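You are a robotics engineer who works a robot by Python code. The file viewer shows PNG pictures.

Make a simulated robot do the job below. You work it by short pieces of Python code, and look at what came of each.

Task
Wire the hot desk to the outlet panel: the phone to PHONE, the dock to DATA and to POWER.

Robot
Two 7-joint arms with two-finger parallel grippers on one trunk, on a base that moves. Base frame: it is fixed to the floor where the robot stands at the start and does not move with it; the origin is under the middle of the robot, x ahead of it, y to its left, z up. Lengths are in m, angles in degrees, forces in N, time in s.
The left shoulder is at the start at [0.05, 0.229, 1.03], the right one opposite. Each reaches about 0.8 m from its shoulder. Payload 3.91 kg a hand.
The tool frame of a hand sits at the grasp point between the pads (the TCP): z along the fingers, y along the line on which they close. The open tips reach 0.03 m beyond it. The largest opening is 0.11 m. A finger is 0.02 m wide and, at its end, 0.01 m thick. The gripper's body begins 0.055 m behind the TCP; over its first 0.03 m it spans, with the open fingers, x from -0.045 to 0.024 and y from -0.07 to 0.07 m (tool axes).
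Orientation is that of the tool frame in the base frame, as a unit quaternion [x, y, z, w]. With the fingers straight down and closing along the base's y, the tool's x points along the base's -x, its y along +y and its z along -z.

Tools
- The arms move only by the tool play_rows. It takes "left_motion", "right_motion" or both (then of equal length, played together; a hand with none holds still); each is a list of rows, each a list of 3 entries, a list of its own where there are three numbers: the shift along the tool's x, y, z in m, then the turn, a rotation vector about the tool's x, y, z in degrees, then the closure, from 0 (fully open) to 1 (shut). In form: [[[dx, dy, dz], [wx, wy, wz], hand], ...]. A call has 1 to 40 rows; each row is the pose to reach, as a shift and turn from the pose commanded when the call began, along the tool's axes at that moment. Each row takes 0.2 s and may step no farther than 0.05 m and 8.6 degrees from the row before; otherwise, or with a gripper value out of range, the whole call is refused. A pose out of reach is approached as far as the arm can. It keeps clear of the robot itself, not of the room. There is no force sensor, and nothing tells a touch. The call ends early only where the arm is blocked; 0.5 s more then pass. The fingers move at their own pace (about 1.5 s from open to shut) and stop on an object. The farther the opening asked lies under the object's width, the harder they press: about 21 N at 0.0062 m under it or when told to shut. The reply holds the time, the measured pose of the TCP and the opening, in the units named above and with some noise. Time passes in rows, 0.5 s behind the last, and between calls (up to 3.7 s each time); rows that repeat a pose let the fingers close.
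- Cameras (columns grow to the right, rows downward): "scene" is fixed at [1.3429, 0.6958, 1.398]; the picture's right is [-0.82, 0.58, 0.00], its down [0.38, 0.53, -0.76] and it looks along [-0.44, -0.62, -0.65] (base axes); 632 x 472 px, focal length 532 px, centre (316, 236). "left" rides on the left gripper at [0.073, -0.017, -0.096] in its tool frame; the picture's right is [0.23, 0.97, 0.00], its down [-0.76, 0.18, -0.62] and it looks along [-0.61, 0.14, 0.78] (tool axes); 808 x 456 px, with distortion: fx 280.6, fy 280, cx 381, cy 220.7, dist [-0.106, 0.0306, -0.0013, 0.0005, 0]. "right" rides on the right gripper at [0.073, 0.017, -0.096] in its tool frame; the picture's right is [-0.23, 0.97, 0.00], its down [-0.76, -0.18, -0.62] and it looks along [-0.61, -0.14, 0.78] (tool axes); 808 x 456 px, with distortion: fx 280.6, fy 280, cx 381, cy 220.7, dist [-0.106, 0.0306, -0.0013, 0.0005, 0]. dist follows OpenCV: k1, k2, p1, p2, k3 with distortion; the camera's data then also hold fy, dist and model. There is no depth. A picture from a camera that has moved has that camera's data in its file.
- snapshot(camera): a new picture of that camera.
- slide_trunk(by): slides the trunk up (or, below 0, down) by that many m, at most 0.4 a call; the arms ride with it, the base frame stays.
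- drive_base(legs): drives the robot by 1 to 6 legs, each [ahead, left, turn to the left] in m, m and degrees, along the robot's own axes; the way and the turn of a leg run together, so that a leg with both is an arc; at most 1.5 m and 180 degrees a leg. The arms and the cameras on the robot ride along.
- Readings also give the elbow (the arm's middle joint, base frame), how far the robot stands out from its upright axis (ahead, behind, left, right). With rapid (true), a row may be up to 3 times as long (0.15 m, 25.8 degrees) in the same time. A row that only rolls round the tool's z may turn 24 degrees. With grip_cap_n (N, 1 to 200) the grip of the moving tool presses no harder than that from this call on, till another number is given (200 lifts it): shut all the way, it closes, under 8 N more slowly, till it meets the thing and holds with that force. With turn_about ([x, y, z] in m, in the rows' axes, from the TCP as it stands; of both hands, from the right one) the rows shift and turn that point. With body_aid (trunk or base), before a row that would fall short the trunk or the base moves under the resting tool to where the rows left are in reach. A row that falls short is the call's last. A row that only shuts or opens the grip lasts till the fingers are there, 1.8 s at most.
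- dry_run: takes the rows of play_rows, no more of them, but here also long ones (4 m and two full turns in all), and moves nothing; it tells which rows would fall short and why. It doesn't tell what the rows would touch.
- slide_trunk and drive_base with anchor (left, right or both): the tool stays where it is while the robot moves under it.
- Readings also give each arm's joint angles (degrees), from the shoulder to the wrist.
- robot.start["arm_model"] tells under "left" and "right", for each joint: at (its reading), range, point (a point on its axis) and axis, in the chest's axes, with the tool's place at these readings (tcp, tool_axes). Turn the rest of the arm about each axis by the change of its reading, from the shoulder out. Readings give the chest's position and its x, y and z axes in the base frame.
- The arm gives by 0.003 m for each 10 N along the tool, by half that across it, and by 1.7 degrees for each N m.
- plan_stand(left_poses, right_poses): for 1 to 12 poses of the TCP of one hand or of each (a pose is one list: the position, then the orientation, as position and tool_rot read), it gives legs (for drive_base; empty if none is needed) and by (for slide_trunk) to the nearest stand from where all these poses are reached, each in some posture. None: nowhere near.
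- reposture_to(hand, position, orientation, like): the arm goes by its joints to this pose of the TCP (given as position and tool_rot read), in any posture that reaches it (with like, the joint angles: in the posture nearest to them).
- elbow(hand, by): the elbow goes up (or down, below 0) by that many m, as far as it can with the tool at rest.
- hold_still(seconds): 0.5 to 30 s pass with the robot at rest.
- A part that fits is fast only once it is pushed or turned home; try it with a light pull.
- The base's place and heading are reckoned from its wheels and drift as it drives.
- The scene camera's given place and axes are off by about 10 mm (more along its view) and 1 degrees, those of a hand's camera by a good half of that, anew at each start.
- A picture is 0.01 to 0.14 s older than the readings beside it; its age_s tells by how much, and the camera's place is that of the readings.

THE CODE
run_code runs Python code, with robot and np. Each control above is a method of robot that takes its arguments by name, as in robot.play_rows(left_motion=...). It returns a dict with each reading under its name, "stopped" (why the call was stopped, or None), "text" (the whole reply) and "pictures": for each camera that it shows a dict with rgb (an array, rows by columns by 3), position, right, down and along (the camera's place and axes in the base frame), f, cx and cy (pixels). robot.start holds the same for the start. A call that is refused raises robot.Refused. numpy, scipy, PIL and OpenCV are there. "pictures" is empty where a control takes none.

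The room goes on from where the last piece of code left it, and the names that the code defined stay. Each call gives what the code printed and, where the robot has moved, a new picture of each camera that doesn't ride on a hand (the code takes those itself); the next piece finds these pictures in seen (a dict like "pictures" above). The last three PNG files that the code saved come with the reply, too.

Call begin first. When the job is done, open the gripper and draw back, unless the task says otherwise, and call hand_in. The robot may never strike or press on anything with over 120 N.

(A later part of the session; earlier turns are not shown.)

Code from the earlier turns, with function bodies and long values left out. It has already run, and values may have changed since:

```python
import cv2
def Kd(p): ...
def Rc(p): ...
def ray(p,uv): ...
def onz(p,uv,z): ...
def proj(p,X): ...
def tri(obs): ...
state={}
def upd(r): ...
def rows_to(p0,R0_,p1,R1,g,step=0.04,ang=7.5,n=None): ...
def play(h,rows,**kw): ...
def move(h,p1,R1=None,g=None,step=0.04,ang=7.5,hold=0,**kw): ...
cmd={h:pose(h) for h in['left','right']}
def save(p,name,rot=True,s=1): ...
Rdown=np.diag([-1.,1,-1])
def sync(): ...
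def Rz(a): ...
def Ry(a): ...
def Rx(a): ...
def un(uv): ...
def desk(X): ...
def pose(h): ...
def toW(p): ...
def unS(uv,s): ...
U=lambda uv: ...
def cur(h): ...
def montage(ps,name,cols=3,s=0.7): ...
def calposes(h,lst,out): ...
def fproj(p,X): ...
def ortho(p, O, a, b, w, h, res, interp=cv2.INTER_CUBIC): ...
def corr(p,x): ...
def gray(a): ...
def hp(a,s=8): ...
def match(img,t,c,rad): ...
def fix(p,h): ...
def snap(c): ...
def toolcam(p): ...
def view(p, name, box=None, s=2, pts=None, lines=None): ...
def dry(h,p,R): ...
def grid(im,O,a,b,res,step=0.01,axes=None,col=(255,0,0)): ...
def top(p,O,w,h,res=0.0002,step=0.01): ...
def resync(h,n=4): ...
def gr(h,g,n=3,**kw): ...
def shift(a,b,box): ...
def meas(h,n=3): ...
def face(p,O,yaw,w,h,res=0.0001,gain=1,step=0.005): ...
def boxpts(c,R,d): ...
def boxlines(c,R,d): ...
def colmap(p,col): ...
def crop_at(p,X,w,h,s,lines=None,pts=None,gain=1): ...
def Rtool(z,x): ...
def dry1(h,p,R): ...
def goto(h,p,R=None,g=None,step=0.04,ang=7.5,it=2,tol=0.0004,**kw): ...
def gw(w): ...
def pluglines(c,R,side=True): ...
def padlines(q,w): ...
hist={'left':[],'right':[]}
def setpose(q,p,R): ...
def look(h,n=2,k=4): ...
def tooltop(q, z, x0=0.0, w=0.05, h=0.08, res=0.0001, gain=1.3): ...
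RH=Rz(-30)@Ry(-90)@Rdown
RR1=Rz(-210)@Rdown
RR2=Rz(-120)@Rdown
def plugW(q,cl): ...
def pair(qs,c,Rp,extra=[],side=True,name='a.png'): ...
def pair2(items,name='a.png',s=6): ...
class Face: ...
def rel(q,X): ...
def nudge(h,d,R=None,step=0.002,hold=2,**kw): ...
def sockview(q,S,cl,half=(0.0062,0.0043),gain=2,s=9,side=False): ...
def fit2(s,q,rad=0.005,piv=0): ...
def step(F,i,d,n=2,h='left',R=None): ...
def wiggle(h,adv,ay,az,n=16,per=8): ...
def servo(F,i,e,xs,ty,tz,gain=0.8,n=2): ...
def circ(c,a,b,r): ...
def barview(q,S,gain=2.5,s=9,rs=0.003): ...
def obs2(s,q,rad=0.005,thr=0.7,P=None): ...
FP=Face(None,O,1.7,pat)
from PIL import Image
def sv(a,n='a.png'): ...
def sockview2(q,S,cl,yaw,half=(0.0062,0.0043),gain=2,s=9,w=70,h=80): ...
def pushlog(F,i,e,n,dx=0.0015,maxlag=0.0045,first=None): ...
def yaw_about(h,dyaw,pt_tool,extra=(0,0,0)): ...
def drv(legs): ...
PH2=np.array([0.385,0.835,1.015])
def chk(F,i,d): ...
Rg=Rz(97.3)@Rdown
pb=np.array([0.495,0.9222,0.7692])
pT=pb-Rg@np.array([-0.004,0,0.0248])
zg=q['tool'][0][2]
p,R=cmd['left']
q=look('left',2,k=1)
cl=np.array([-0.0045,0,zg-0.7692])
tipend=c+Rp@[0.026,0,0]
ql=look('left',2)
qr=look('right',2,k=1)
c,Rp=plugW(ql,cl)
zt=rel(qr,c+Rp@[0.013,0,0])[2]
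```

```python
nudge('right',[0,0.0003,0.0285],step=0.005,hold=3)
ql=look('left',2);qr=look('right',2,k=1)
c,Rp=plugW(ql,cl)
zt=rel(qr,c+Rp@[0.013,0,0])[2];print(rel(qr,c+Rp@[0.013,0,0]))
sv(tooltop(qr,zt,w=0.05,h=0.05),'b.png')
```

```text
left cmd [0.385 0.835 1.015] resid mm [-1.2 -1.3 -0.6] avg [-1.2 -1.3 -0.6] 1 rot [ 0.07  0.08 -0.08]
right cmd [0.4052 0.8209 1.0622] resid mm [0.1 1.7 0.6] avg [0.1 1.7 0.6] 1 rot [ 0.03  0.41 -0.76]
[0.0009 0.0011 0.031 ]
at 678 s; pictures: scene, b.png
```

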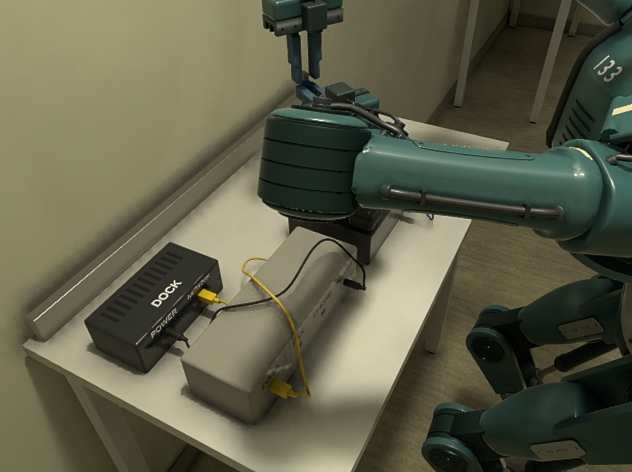

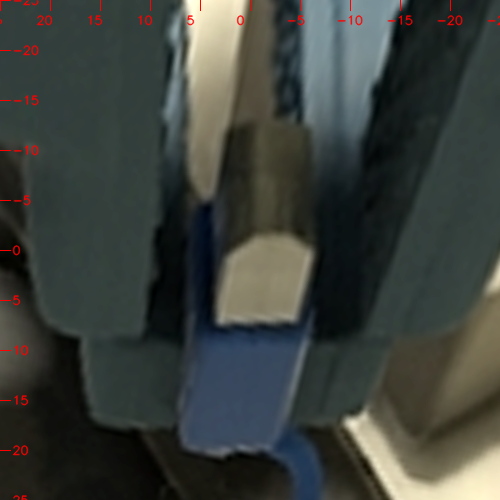

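```python
nudge('right',[0.0015,0.0006,-0.0003],step=0.003,hold=2)
gr('right',1,3)
for k in range(2):
    if state['right_grip_width']>0.009:
        gr('right',gw(0.018),3);nudge('right',[0,0,-0.0013],step=0.005,hold=1);gr('right',1,3)
assert 0.006<state['right_grip_width']<0.0085
qr=look('right',2,k=2);pair2([(qr,True)],'c.png')
```

```text
width 0.007
right cmd [0.4062 0.8196 1.0625] resid mm [0.5 1.9 1. ] avg [0.3 1.8 0.8] 2 rot [ 0.06  0.41 -0.72]
at 680 s; pictures: scene, c.png
```

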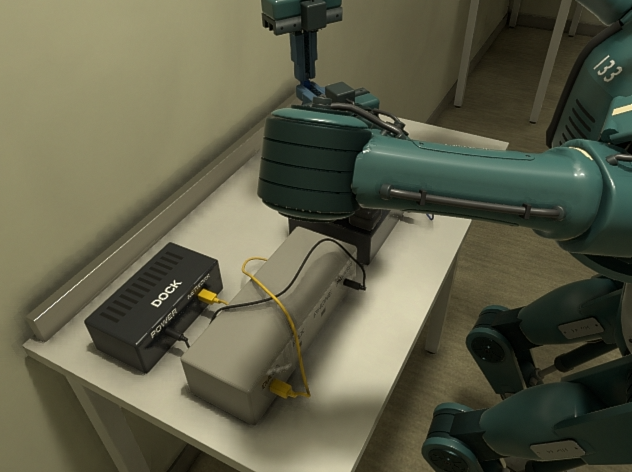

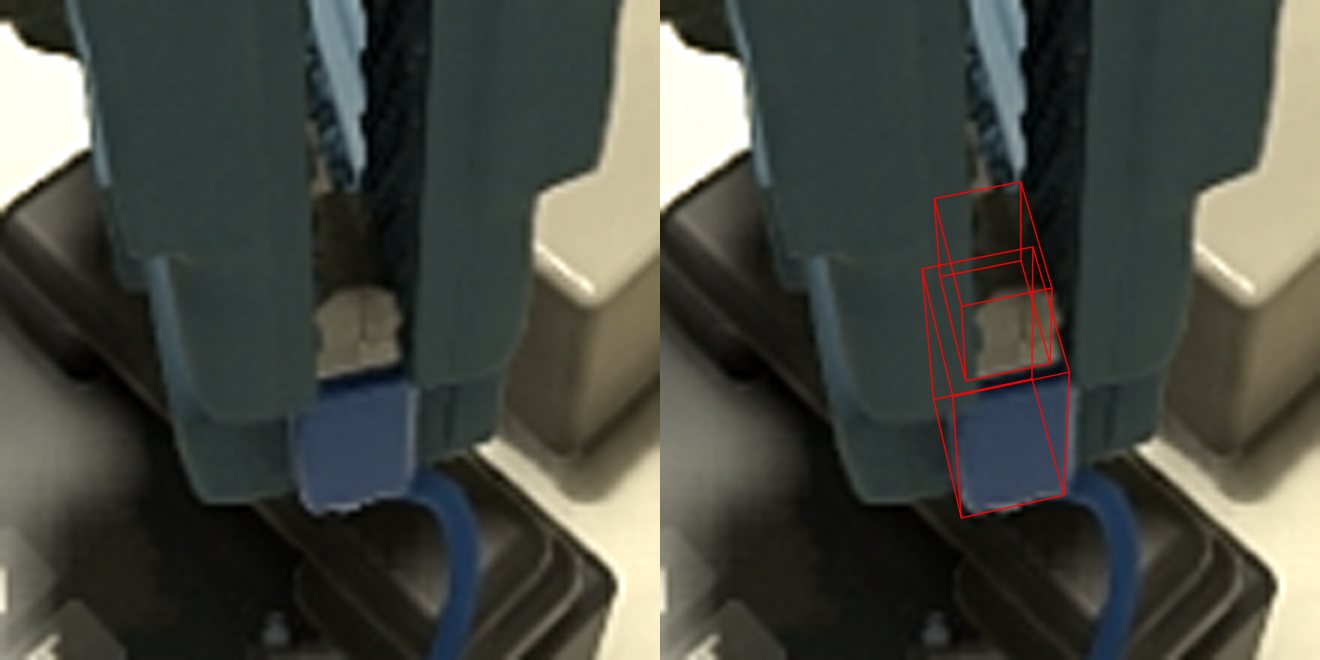

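```python
gr('left',gw(0.032),4)
move('right',cmd['right'][0],RR2,ang=6,hold=0)
move('right',cmd['right'][0]+RH@np.array([0.0003,0,-0.002]),RR2,step=0.003,hold=2)
cl=np.array([-0.0045,0,0.023])
ql=look('left',2);qr=look('right',2,k=1)
c,Rp=plugW(ql,cl)
pair2([(qr,False)])
sv(tooltop(ql,cl[2]-0.0055,w=0.06,h=0.08),'b.png')
print(state['right_grip_width'])
```

```text
width 0.0319
left cmd [0.385 0.835 1.015] resid mm [-1.3 -1.5 -0.6] avg [-1.3 -1.5 -0.6] 1 rot [ 0.09  0.07 -0.18]
right cmd [0.4045 0.8206 1.0622] resid mm [-0.1  0.2  0.2] avg [-0.1  0.2  0.2] 1 rot [ 0.25  0.36 -0.44]
0.007
at 686 s; pictures: scene, a.png, b.png
```

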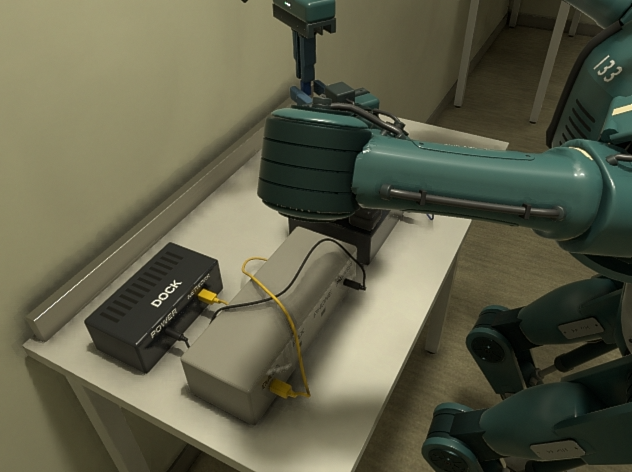

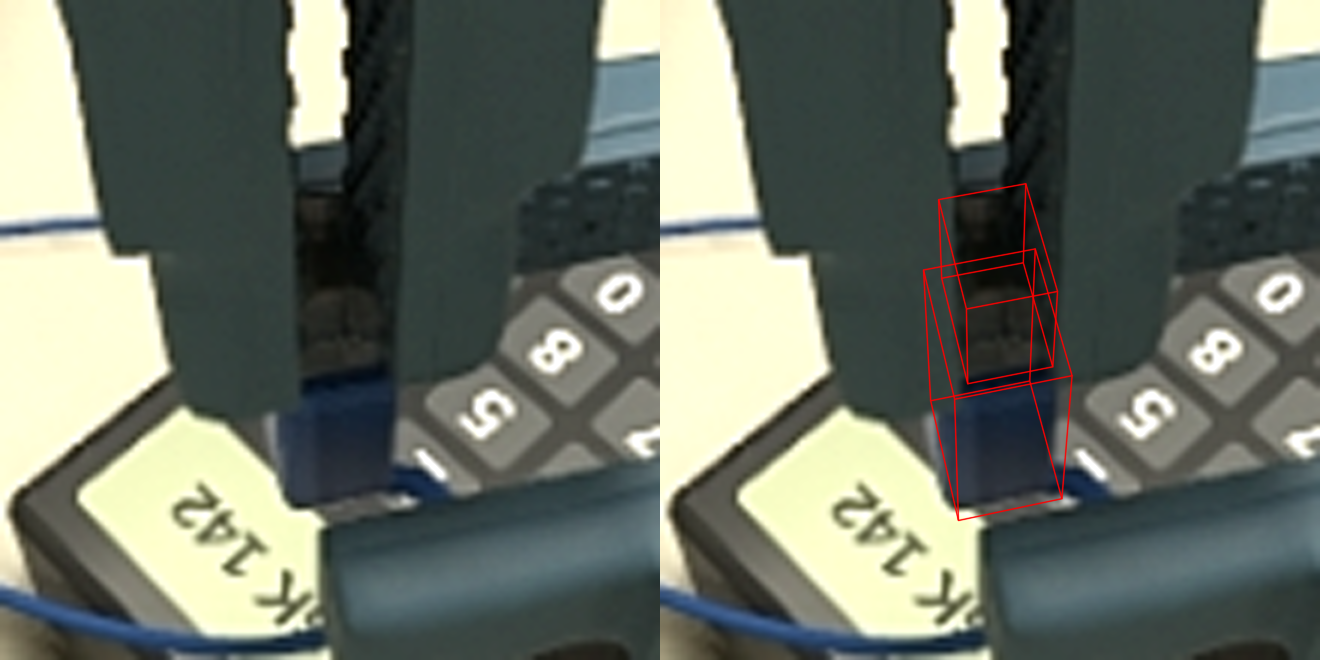

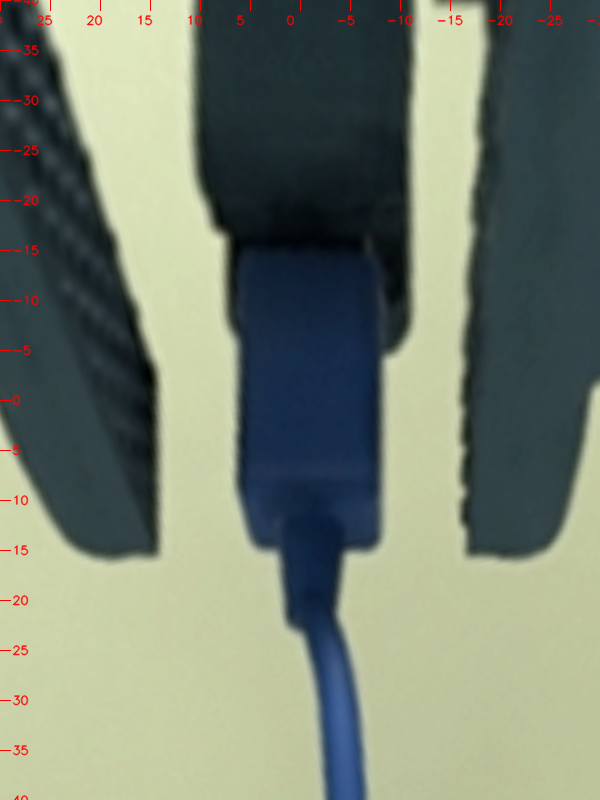

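```python
move('right',cmd['right'][0]+RH@np.array([-0.0005,0.0004,-0.0018]),RR2,step=0.003,hold=2)
gr('left',1,3)
assert 0.0135<state['left_grip_width']<0.015
gr('right',gw(0.03),3)
pr=cmd['right'][0].copy()
move('right',pr+[0,0,0.035],step=0.01,hold=3)
ql=look('left',3);qa=look('right',3,k=3)
cl=np.array([-0.0046,-0.0003,0.023])
c,Rp=plugW(ql,cl)
ex=padlines(ql,0.0143)
Image.fromarray(np.vstack([np.hstack([crop_at(q_,c+Rp@[0.005,0,0],90,80,7,gain=1.5),crop_at(q_,c+Rp@[0.005,0,0],90,80,7,pluglines(c,Rp,False)+ex,gain=1.5)]) for q_ in (ql,qa)])).save('a.png')
sv(tooltop(ql,cl[2]-0.0045,w=0.06,h=0.08),'b.png')
```

```text
width 0.0144
width 0.03
left cmd [0.385 0.835 1.015] resid mm [-1.3 -1.5 -0.6] avg [-1.3 -1.5 -0.6] 1 rot [ 0.09  0.08 -0.17]
right cmd [0.4031 0.8219 1.0977] resid mm [2.5 0.4 0.7] avg [1.2 0.3 0.5] 2 rot [ 0.29  0.38 -0.42]
at 690 s; pictures: scene, a.png, b.png
```

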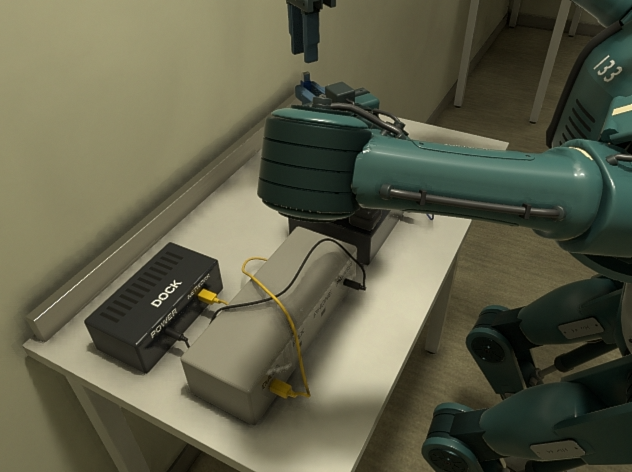

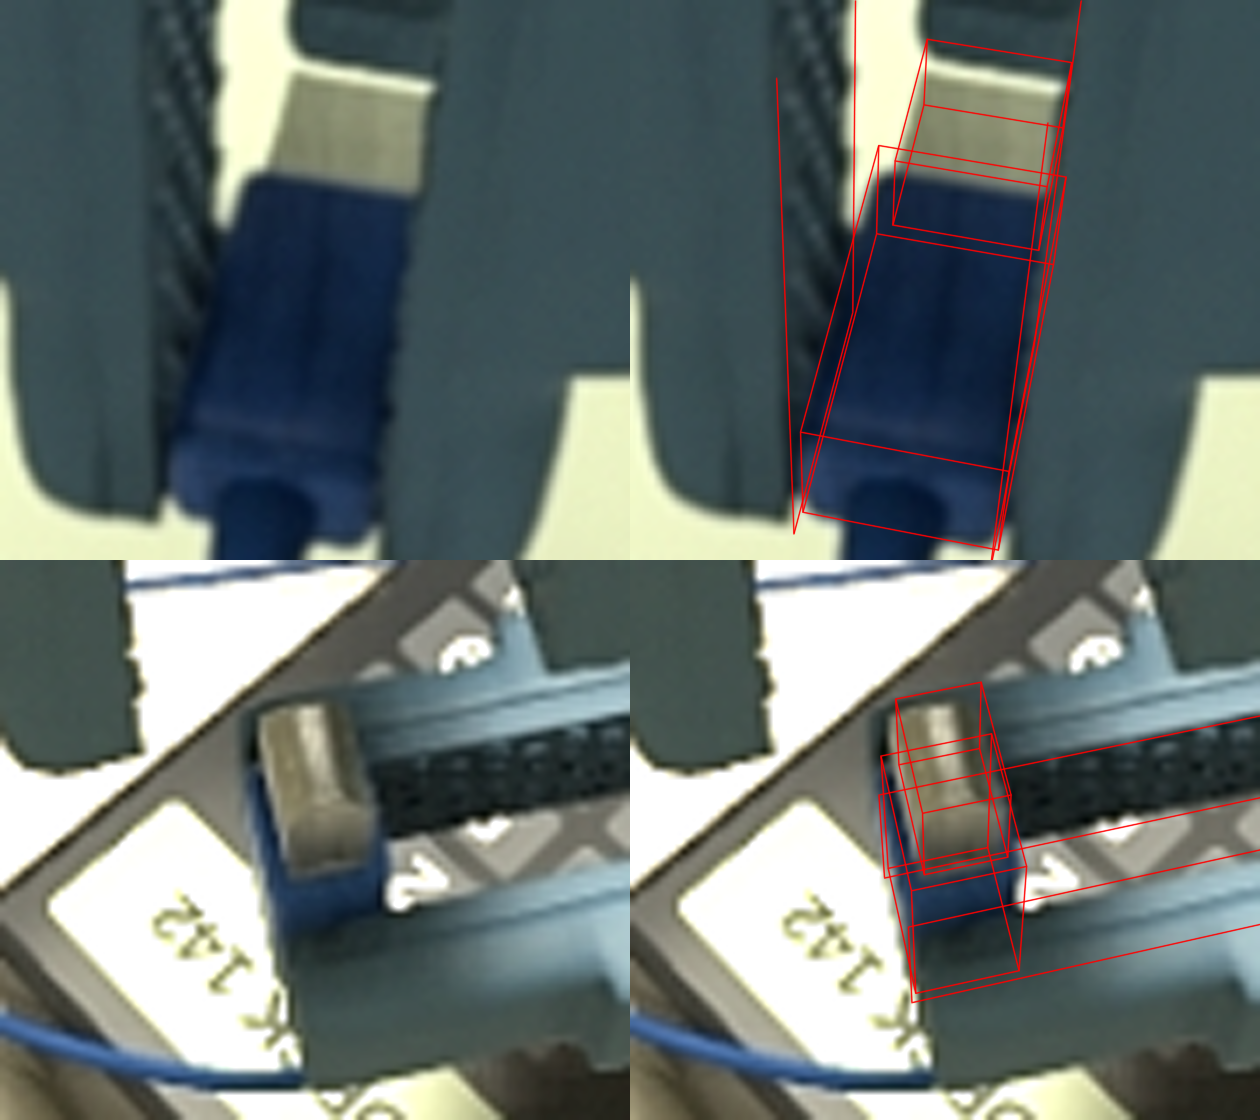

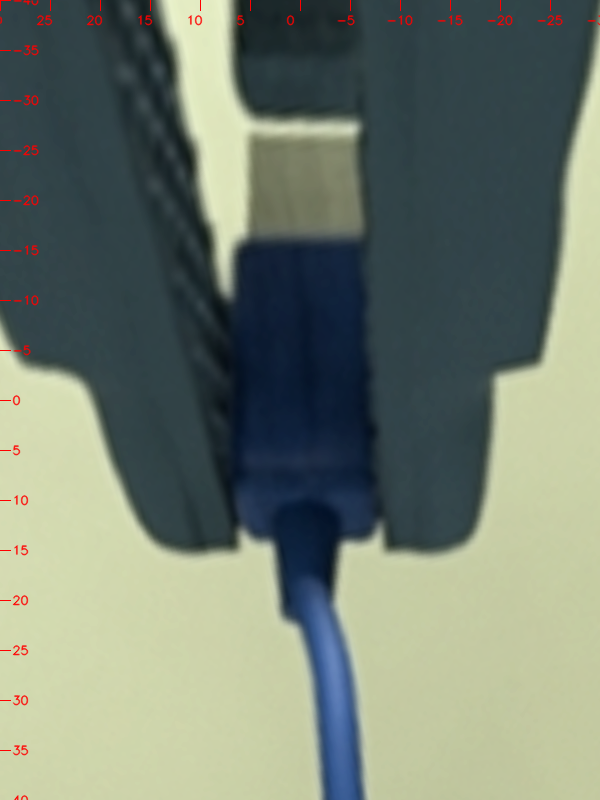

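```python
cl=np.array([-0.0041,-0.0003,0.0235]);TIPL=cl+[-0.026,0,0.0005]
move('right',cmd['right'][0]+[0,0,0.04],step=0.02)
move('right',[0.33,0.47,1.12],Rz(-200)@Rdown,step=0.03)
print(dry1('left',[0.15,0.70,0.90],Rz(20)@Rdown))
move('left',[0.34,0.71,0.99],Rz(-15)@Ry(-40)@Rdown,step=0.008,ang=5)
move('left',[0.22,0.66,0.93],Rz(0)@Rdown,step=0.008,ang=5)
move('left',[0.15,0.70,0.90],Rz(20)@Rdown,step=0.008,ang=5,hold=1)
qr=look('right',2);sv(qr['rgb'],'r.png')
ql=look('left',2);sv(ql['rgb'],'l.png')
print(state['left_grip_width'],state['left_joint angles'])
```

```text
every row is in reach
right cmd [0.33 0.47 1.12] resid mm [-1.7  2.4  2.7] avg [-1.7  2.4  2.7] 1 rot [ 0.3   0.39 -0.39]
left cmd [0.15 0.7  0.9 ] resid mm [ 0.3  0.8 -1.8] avg [ 0.3  0.8 -1.8] 1 rot [ 0.12 -0.11 -0.29]
0.0143 [110.8, -6.3, -106.7, 106.1, 105.8, -67.0, 125.9]
at 705 s; pictures: scene, r.png, l.png
```

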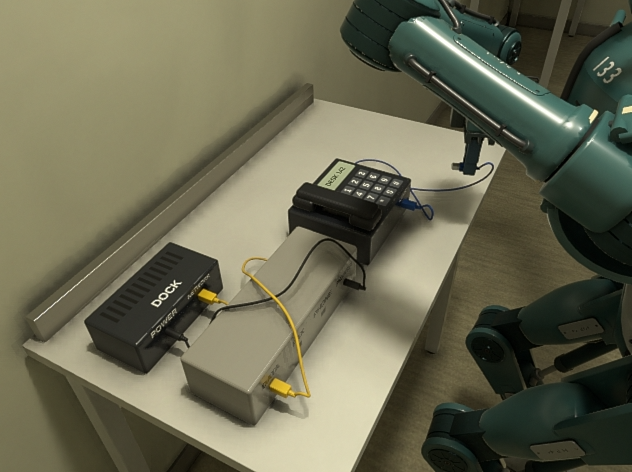

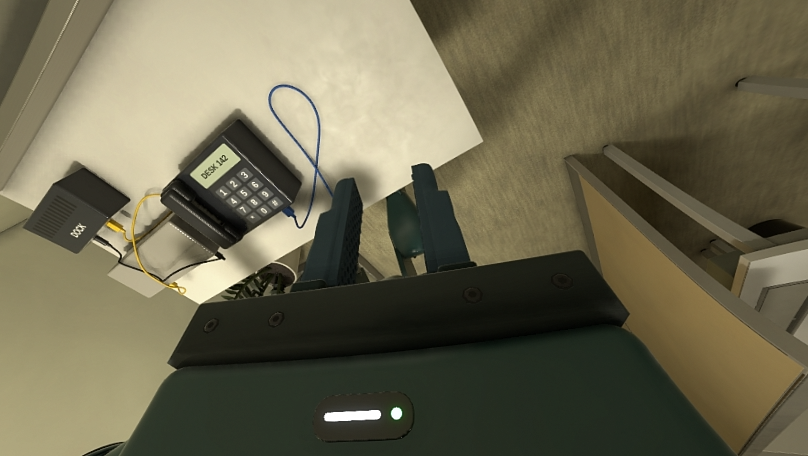

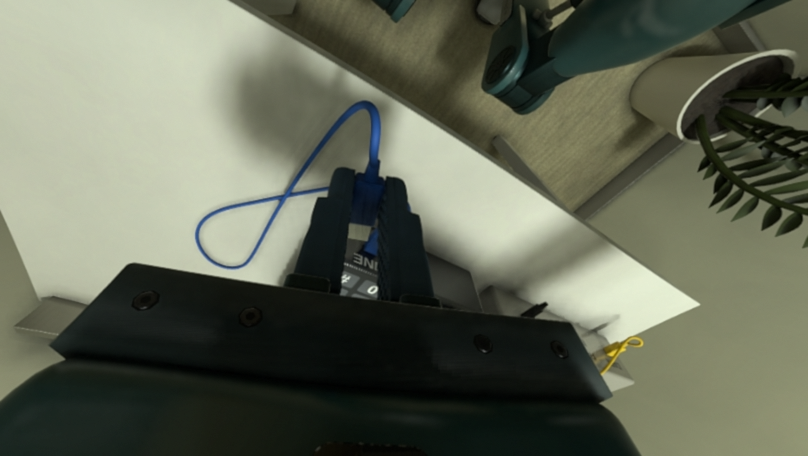

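```python
move('left',[0.145,0.72,0.915],Rz(25)@Rdown,step=0.008,ang=5)
drv([[0,0.12,0]])
qr=look('right',2);sv(qr['rgb'],'r.png')
ql=look('left',2);sv(ql['rgb'],'l.png')
print(state['left_grip_width'])
```

```text
None time_s: 707.7
left_position: [0.8091, 0.2631, 0.9132]
left_tool_rot: [0.32, 0.947, 0.001, 0.002]
left_grip_width: 0.0143
left_joint angles: [113.1, -2.8, -105.6, 110.5, 107.3, -67.6, 131.4]
left_elbow: [1.0774, 0.3369, 1.2121]
right_position: [0.6754, -0.0146, 1.1235]
right_tool_rot: [0.752, -0.66, 
left [0.1405 0.838  0.915 ] [ 4.0734  0.3884 -1.8   ]
right [0.3242 0.5871 1.12  ] [3.6772 3.5696 3.5   ]
[-0.135   0.9168  0.    ] -62.3
right cmd [0.3242 0.5871 1.12  ] resid mm [4.1 3.3 2.8] avg [4.1 3.3 2.8] 1 rot [ 0.3   0.52 -0.05]
left cmd [0.1405 0.838  0.915 ] resid mm [ 3.5  0.1 -1.6] avg [ 3.5  0.1 -1.6] 1 rot [ 0.31 -0.18  0.24]
0.0143
at 708 s; pictures: scene, r.png, l.png
```

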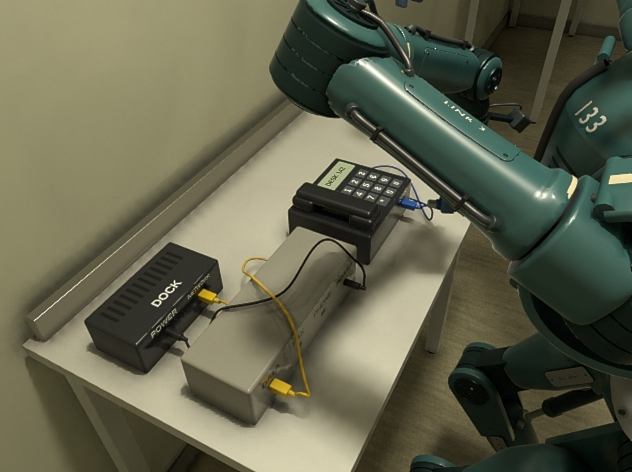

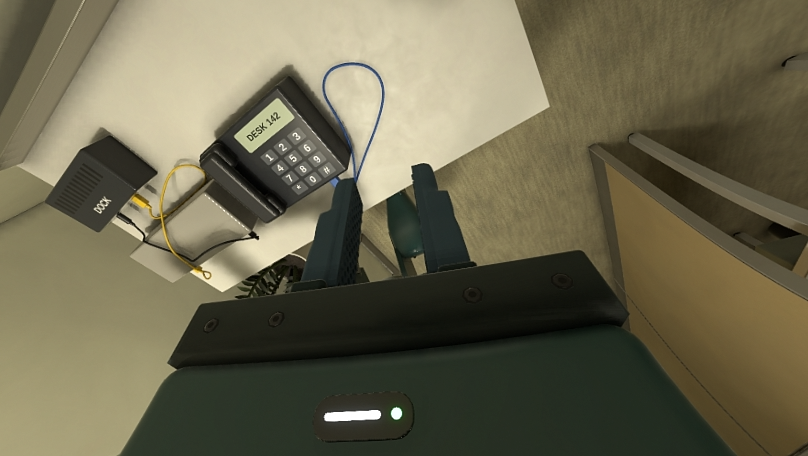

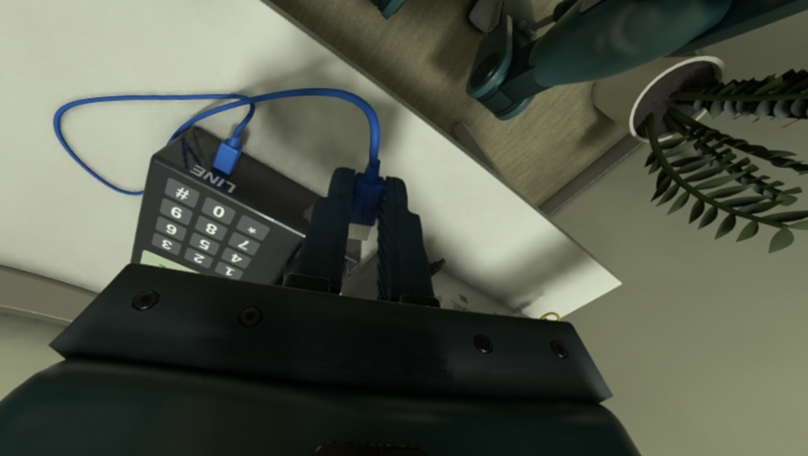

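```python
cmd['left']=(cmd['left'][0]+[0.0037,0.0,-0.001],cmd['left'][1]);hist['left'].clear()
cmd['right']=(cmd['right'][0]+[0.003,0.002,0.002],cmd['right'][1]);hist['right'].clear()
move('right',[0.22,0.70,1.14],Rz(-200)@Rdown,step=0.03)
move('left',[0.14,0.95,0.905],Rz(25)@Rdown,step=0.006)
qr=look('right',2);sv(qr['rgb'],'r0.png')
move('left',[0.15,1.05,0.89],Rz(15)@Rdown,step=0.006,hold=1)
qr=look('right',2);sv(qr['rgb'],'r.png')
ql=look('left',2);sv(ql['rgb'],'l.png')
print(state['left_grip_width'],state['left_joint angles'])
```

```text
right cmd [0.22 0.7  1.14] resid mm [2.1 3.5 1.1] avg [2.1 3.5 1.1] 1 rot [ 0.39  0.47 -0.27]
right cmd [0.22 0.7  1.14] resid mm [2.1 3.4 1. ] avg [2.1 3.4 1. ] 1 rot [ 0.4   0.48 -0.28]
left cmd [0.15 1.05 0.89] resid mm [-0.6  0.8 -0.4] avg [-0.6  0.8 -0.4] 1 rot [ 0.21 -0.06  0.13]
0.0143 [116.7, 38.1, -121.5, 139.3, 93.4, -65.5, 109.7]
at 717 s; pictures: scene, r0.png, r.png, l.png
```

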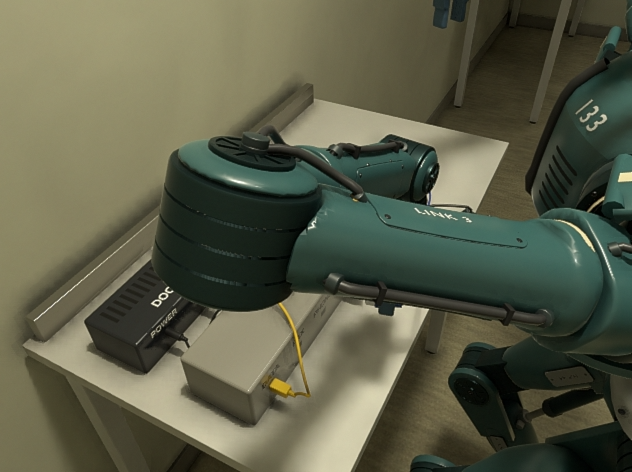

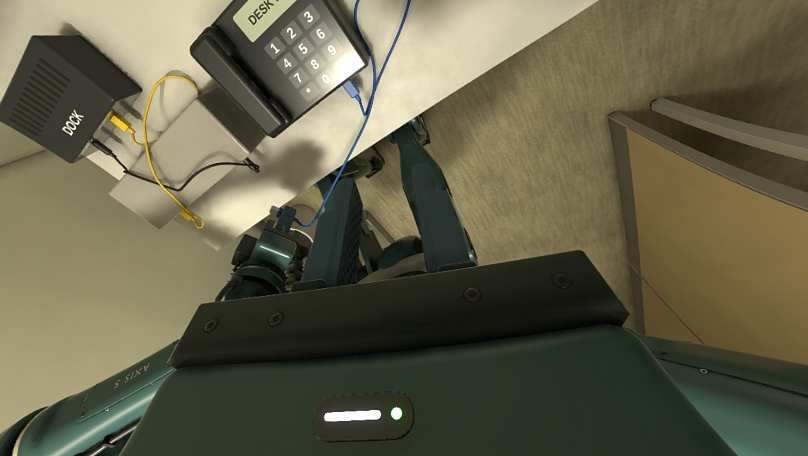

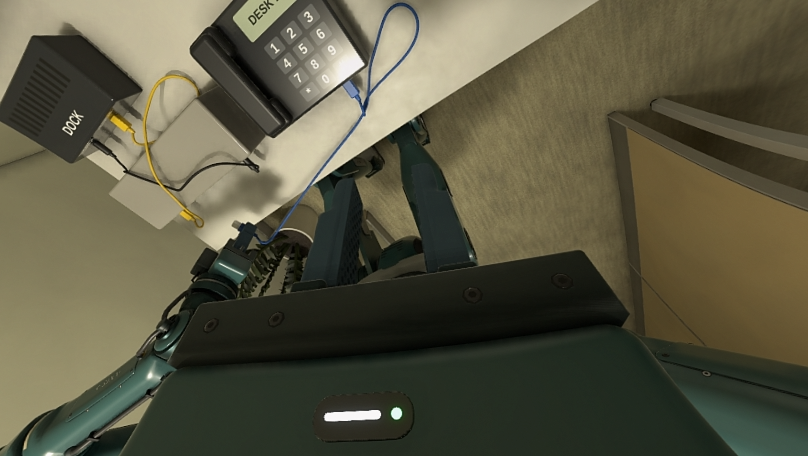

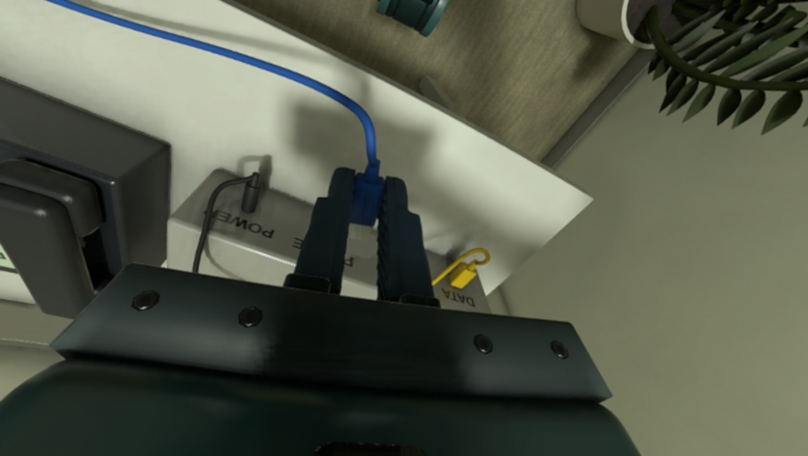

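```python
RI=Rz(0.4)@Rdown;nP=Rz(0.4)@np.array([1.,0,0])
S=np.array([0.2462,1.054,0.8008])
pI=S-RI@TIPL-0.026*nP;print(pI)
move('left',pI+[-0.005,0,0.02],RI,step=0.008)
move('left',pI,RI,step=0.005,hold=2)
l2=look('left',3,k=1);sv(l2['rgb'],'l.png')
im=l2['rgb'].copy();uv=fproj(l2,FP.W)
im=cv2.resize(im[170:330,130:600],None,fx=3,fy=3,interpolation=cv2.INTER_CUBIC)
for i,(u,v) in enumerate(uv):
    cv2.circle(im,(int((u-130)*3+1),int((v-170)*3+1)),3,(255,0,0),-1);cv2.putText(im,str(i),(int((u-130)*3+5),int((v-170)*3)),0,0.6,(255,0,0),1)
sv(im,'a.png')
```

```text
[0.1901 1.0539 0.8248]
left cmd [0.1901 1.0539 0.8248] resid mm [-1.3  0.4 -0.3] avg [-1.3  0.4 -0.3] 1 rot [0.37 0.1  0.27]
at 721 s; pictures: scene, l.png, a.png
```

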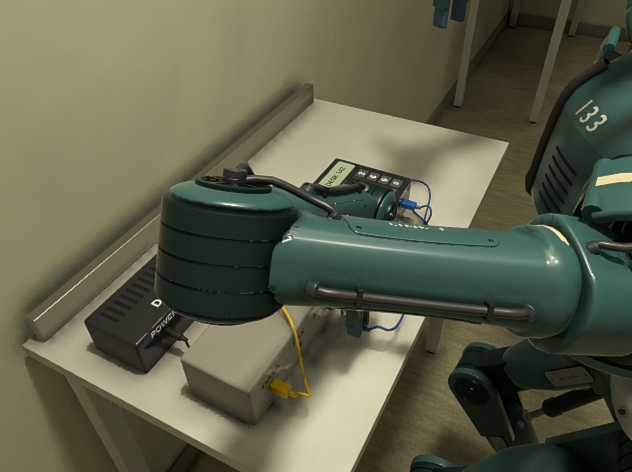

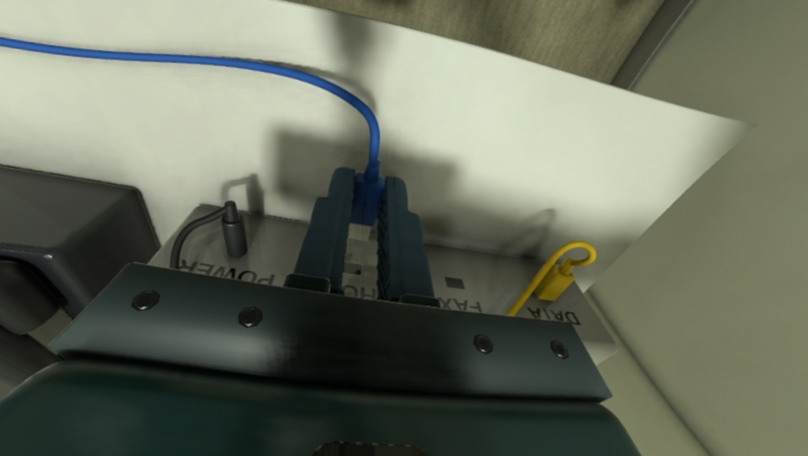

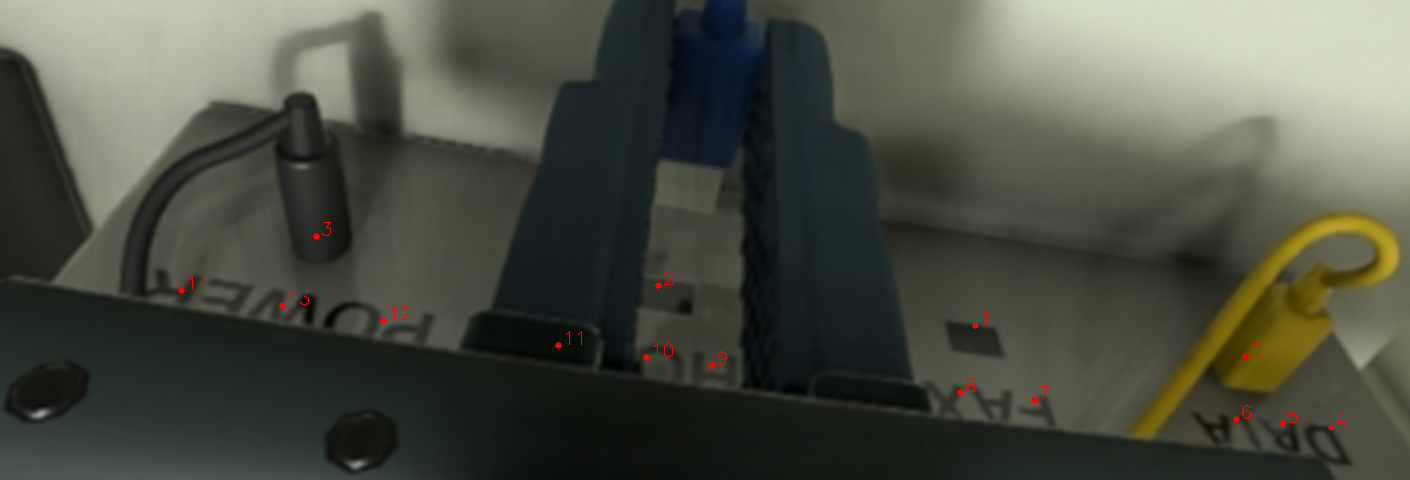

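```python
FP.skip=(0,2,3,8,10,11,14)
q=fit2(FP,l2,rad=0.010,piv=2)
e=rel(q,FP.W[2])-TIPL;print(e*1000)
# bake the panel's present pose into the model
Rq=l2['tool'][1]@q['tool'][1].T
yw=np.degrees(np.arctan2(Rq[1,0],Rq[0,0]))
P2=l2['tool'][0]+Rq@(FP.W[2]-q['tool'][0]);P2[2]=FP.W[2][2]
FP.W=(FP.W-FP.W[2])@Rz(yw).T+P2;print(yw,FP.W[:4])
FP.a=Rz(yw)@FP.a
q=fit2(FP,l2,rad=0.006,piv=2);e=rel(q,FP.W[2])-TIPL;print(e*1000)
sv(sockview2(q,FP.W[2],cl,0.4,h=100),'c.png')
RB4=Rz(0.5)@Rx(20)@Rz(-270)@Rdown
print(dry1('right',[0.375,1.025,0.842],RB4))
move('right',[0.36,0.85,1.06],Rz(-240)@Rdown,step=0.03)
move('right',[0.378,0.99,0.94],RB4,g=1.0,step=0.02,ang=6,hold=2)
qr=look('right',2,k=1);sv(qr['rgb'],'r.png')
sv(top(qr,np.array([0.36,1.03,0.838]),0.2,0.14,0.0002,0.01),'a.png')
print(state['right_joint angles'])
```

```text
fit2 [1, 4, 7, 12, 13] rms 0.09 object shift mm [2.39 0.99 0.28] object yaw -1.17
[-26.3462   0.5169  -0.4994]
-1.1737090578931084 [[0.2438 1.1955 0.8009]
 [0.2445 1.1255 0.8007]
 [0.2452 1.0553 0.8006]
 [0.2459 0.9853 0.8004]]
 fit2 [1, 4, 5, 6, 7, 12, 13] rms 0.10 object shift mm [ 0.09 -0.04  0.2 ] object yaw -0.01
[-26.4351   0.4916  -0.4185]
every row is in reach
right cmd [0.378 0.99  0.94 ] resid mm [0.4 3.8 0.6] avg [0.4 3.8 0.6] 1 rot [0.34 0.55 0.23]
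[111.2, 2.4, -119.6, 70.8, -45.6, 56.1, 141.3]
at 725 s; pictures: scene, c.png, r.png, a.png
```

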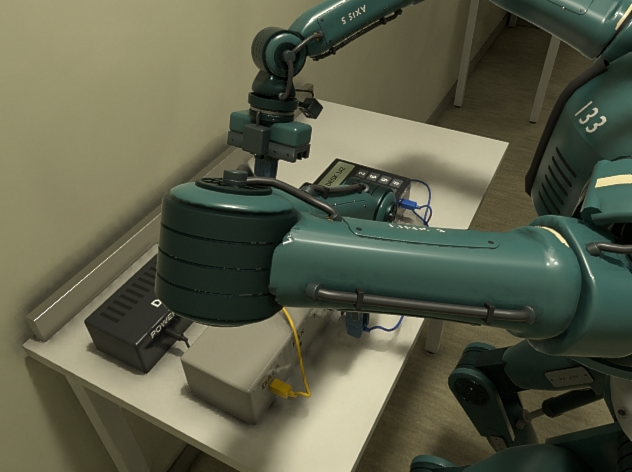

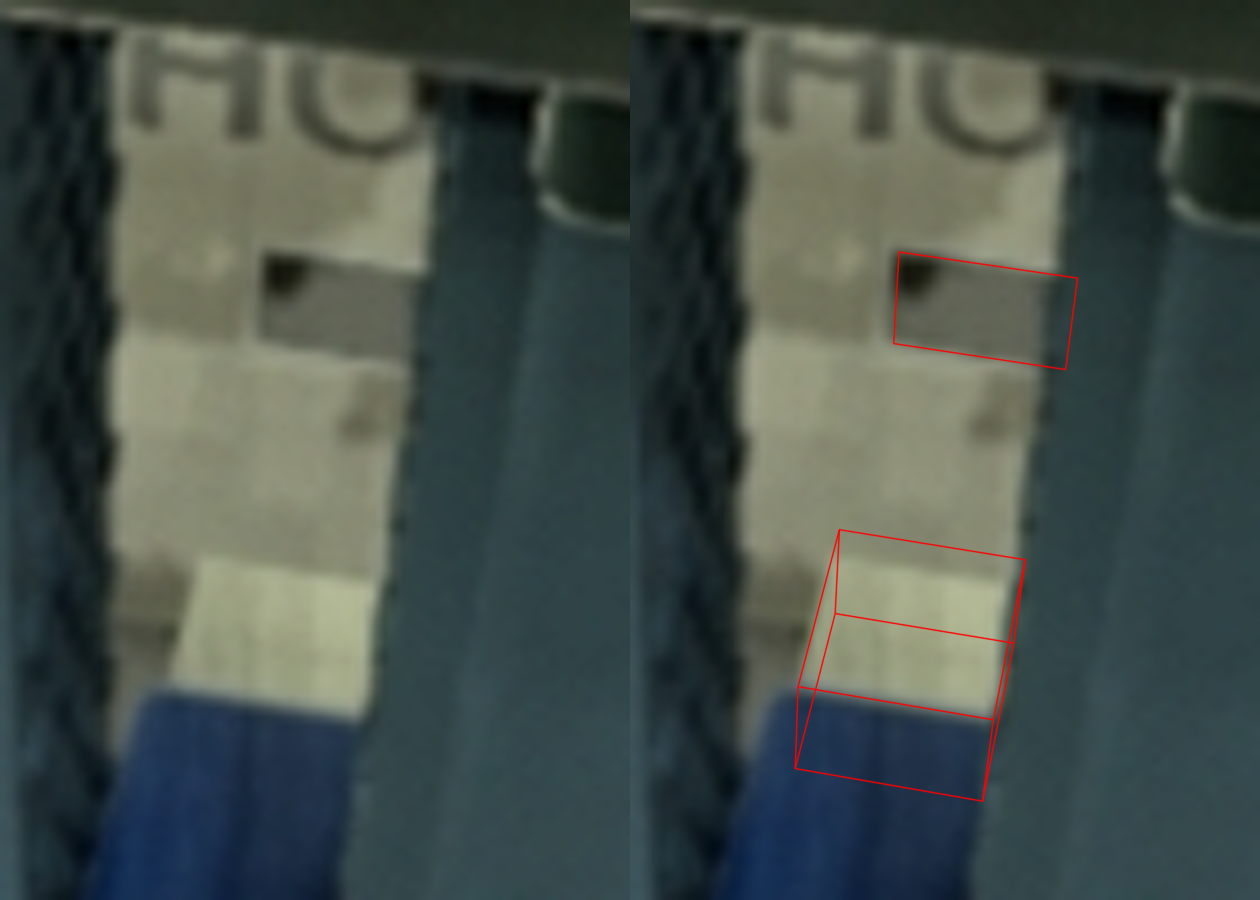

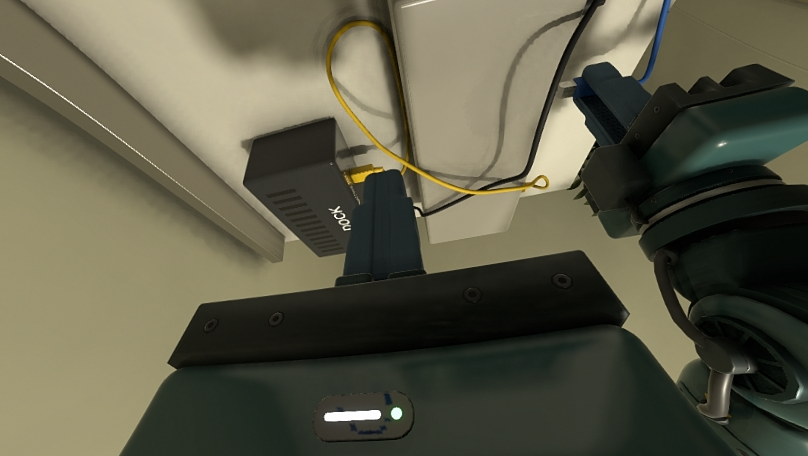

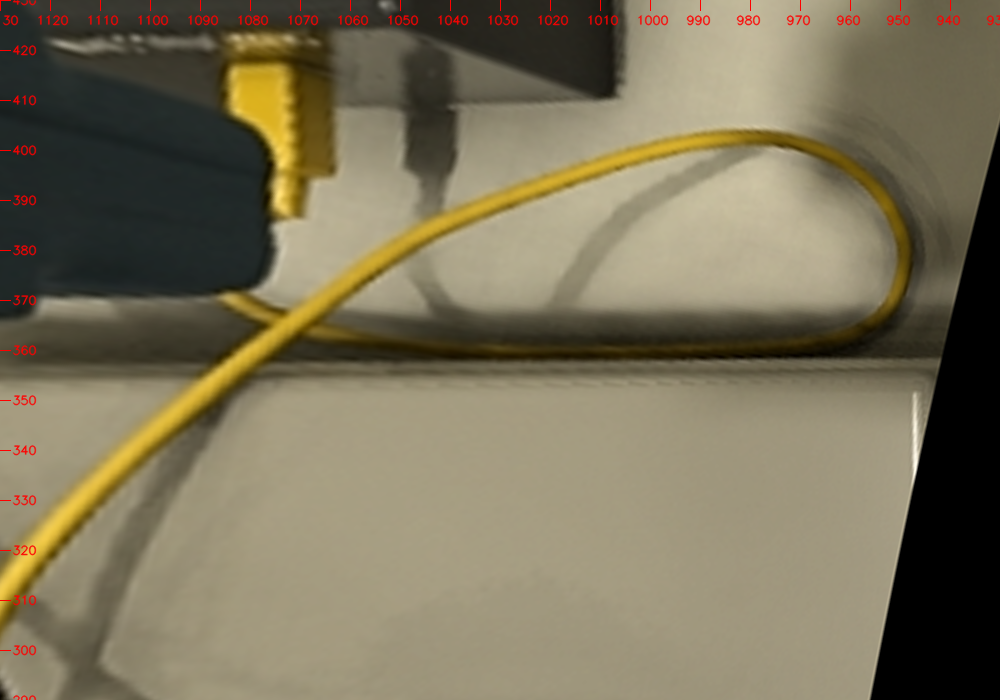

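```python
move('right',[0.376,0.999,0.875],RB4,step=0.01,hold=0)
move('right',[0.376,1.010,0.846],RB4,step=0.005,hold=2)
qr=look('right',2,k=1);sv(qr['rgb'],'r.png')
sv(top(qr,np.array([0.365,1.02,0.834]),0.1,0.08,0.0001,0.005),'b.png')
```

```text
right cmd [0.376 1.01  0.846] resid mm [-0.2  3.1  3.1] avg [-0.2  3.1  3.1] 1 rot [ 0.2   0.39 -0.18]
at 729 s; pictures: scene, r.png, b.png
```

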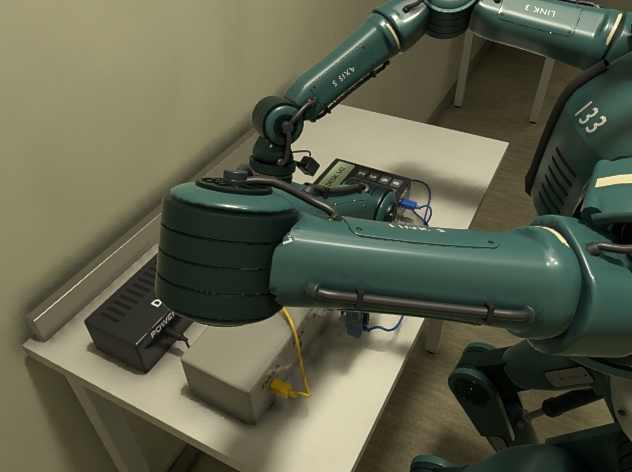

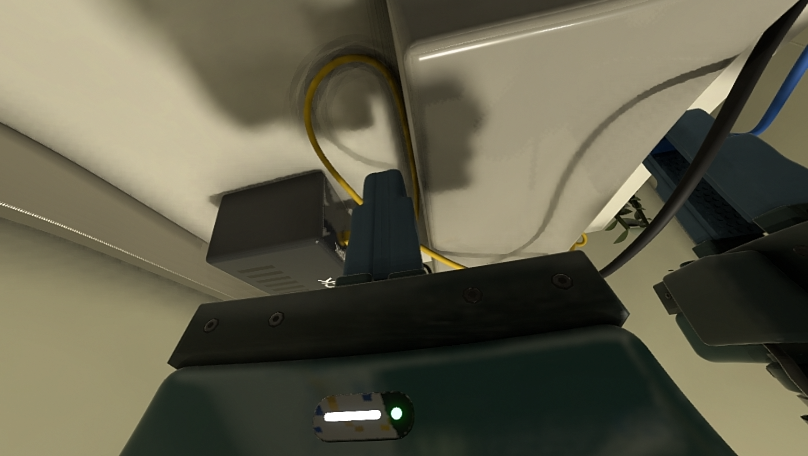

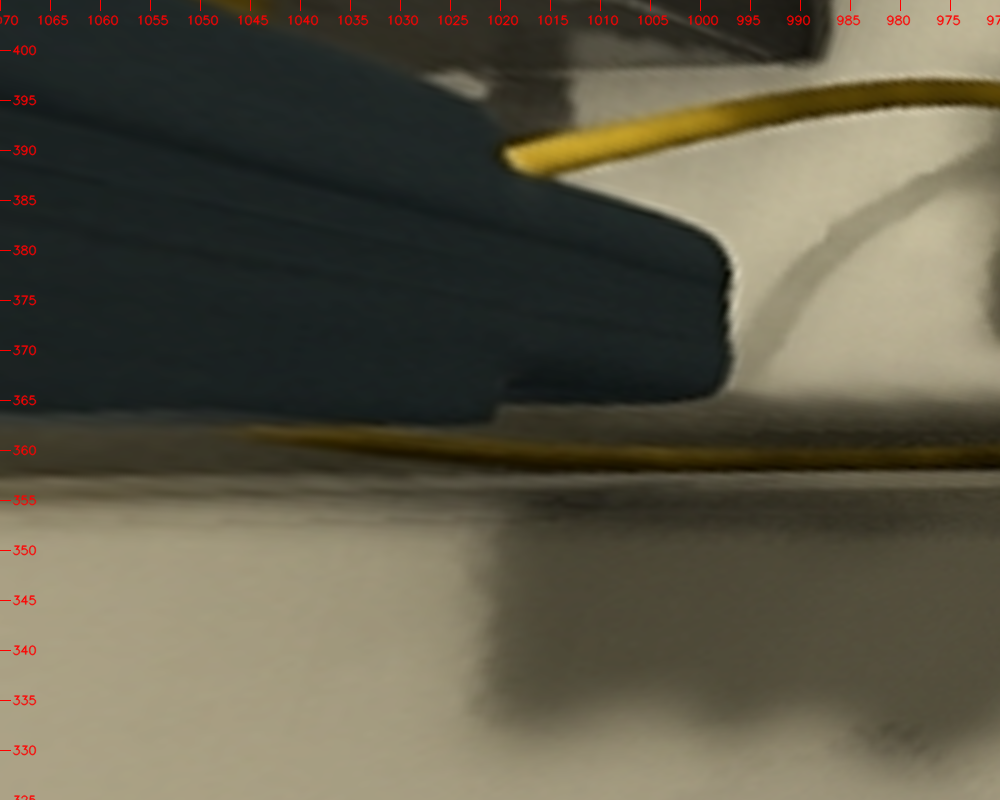

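```python
move('right',cmd['right'][0]+[0,0.002,-0.004]-0.0095*nP,step=0.003,hold=2)
qr=look('right',2,k=1)
sv(top(qr,np.array([0.365,1.02,0.834]),0.1,0.08,0.0001,0.005),'b.png')
FP.skip=(0,2,3,8,9,10,11,14)
q=look('left',2,k=1);q=fit2(FP,q,piv=2,rad=0.006);e=rel(q,FP.W[2])-TIPL;print(e*1000)
RI=Rz(0.35)@Rdown
q,e=step(FP,2,[-0.011,e[1],e[2]],R=RI)
q,e=servo(FP,2,e,[-0.008,-0.004,-0.0013],-0.0001,0.0,gain=0.6)
sv(sockview2(q,FP.W[2],cl,0.5,h=100),'a.png');sv(q['rgb'],'l.png')
```

```text
right cmd [0.3665 1.0119 0.842 ] resid mm [-0.5  3.5  2.6] avg [-0.5  3.5  2.6] 1 rot [ 0.24  0.32 -0.22]
left cmd [0.1901 1.0539 0.8248] resid mm [-1.2  0.4 -0.6] avg [-1.2  0.4 -0.6] 1 rot [0.37 0.09 0.27]
 fit2 [1, 4, 5, 6, 7, 12, 13] rms 0.10 object shift mm [ 0.11 -0.05  0.15] object yaw -0.03
[-26.4264   0.431   -0.6717]
left cmd [0.2011 1.0544 0.8255] resid mm [-1.2  0.3  0.8] avg [-1.2  0.4 -0. ] 3 rot [0.26 0.12 0.25]
 fit2 [1, 4, 5, 6, 7, 12, 13] rms 0.09 object shift mm [-0.52 -0.8  -0.66] object yaw -0.06
   socket - tip (tool) mm [-14.79  -0.56   1.39]
left cmd [0.2079 1.0542 0.8246] resid mm [-0.2  1.5  1.1] avg [-1.   0.7  0.2] 4 rot [0.34 0.13 0.27]
 fit2 [1, 4, 5, 6, 7, 12, 13] rms 0.08 object shift mm [-0.16 -0.92 -0.94] object yaw -0.03
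   socket - tip (tool) mm [-8.1  -0.68  1.12]
left cmd [0.212  1.0539 0.824 ] resid mm [-0.8  1.5  1.7] avg [-0.9  0.9  0.7] 4 rot [0.29 0.1  0.21]
 fit2 [1, 4, 5, 6, 7, 12, 13] rms 0.08 object shift mm [-0.13 -0.5  -0.12] object yaw -0.08
   socket - tip (tool) mm [-3.91 -0.12  0.15]
left cmd [0.2146 1.0539 0.8239] resid mm [-1.8  1.9  0.6] avg [-1.   1.3  1. ] 4 rot [0.32 0.21 0.24]
 fit2 [1, 4, 5, 6, 7, 12, 13] rms 0.09 object shift mm [0.44 0.15 1.14] object yaw -0.06
   socket - tip (tool) mm [-2.06  0.18 -0.96]
at 735 s; pictures: scene, b.png, a.png, l.png
```

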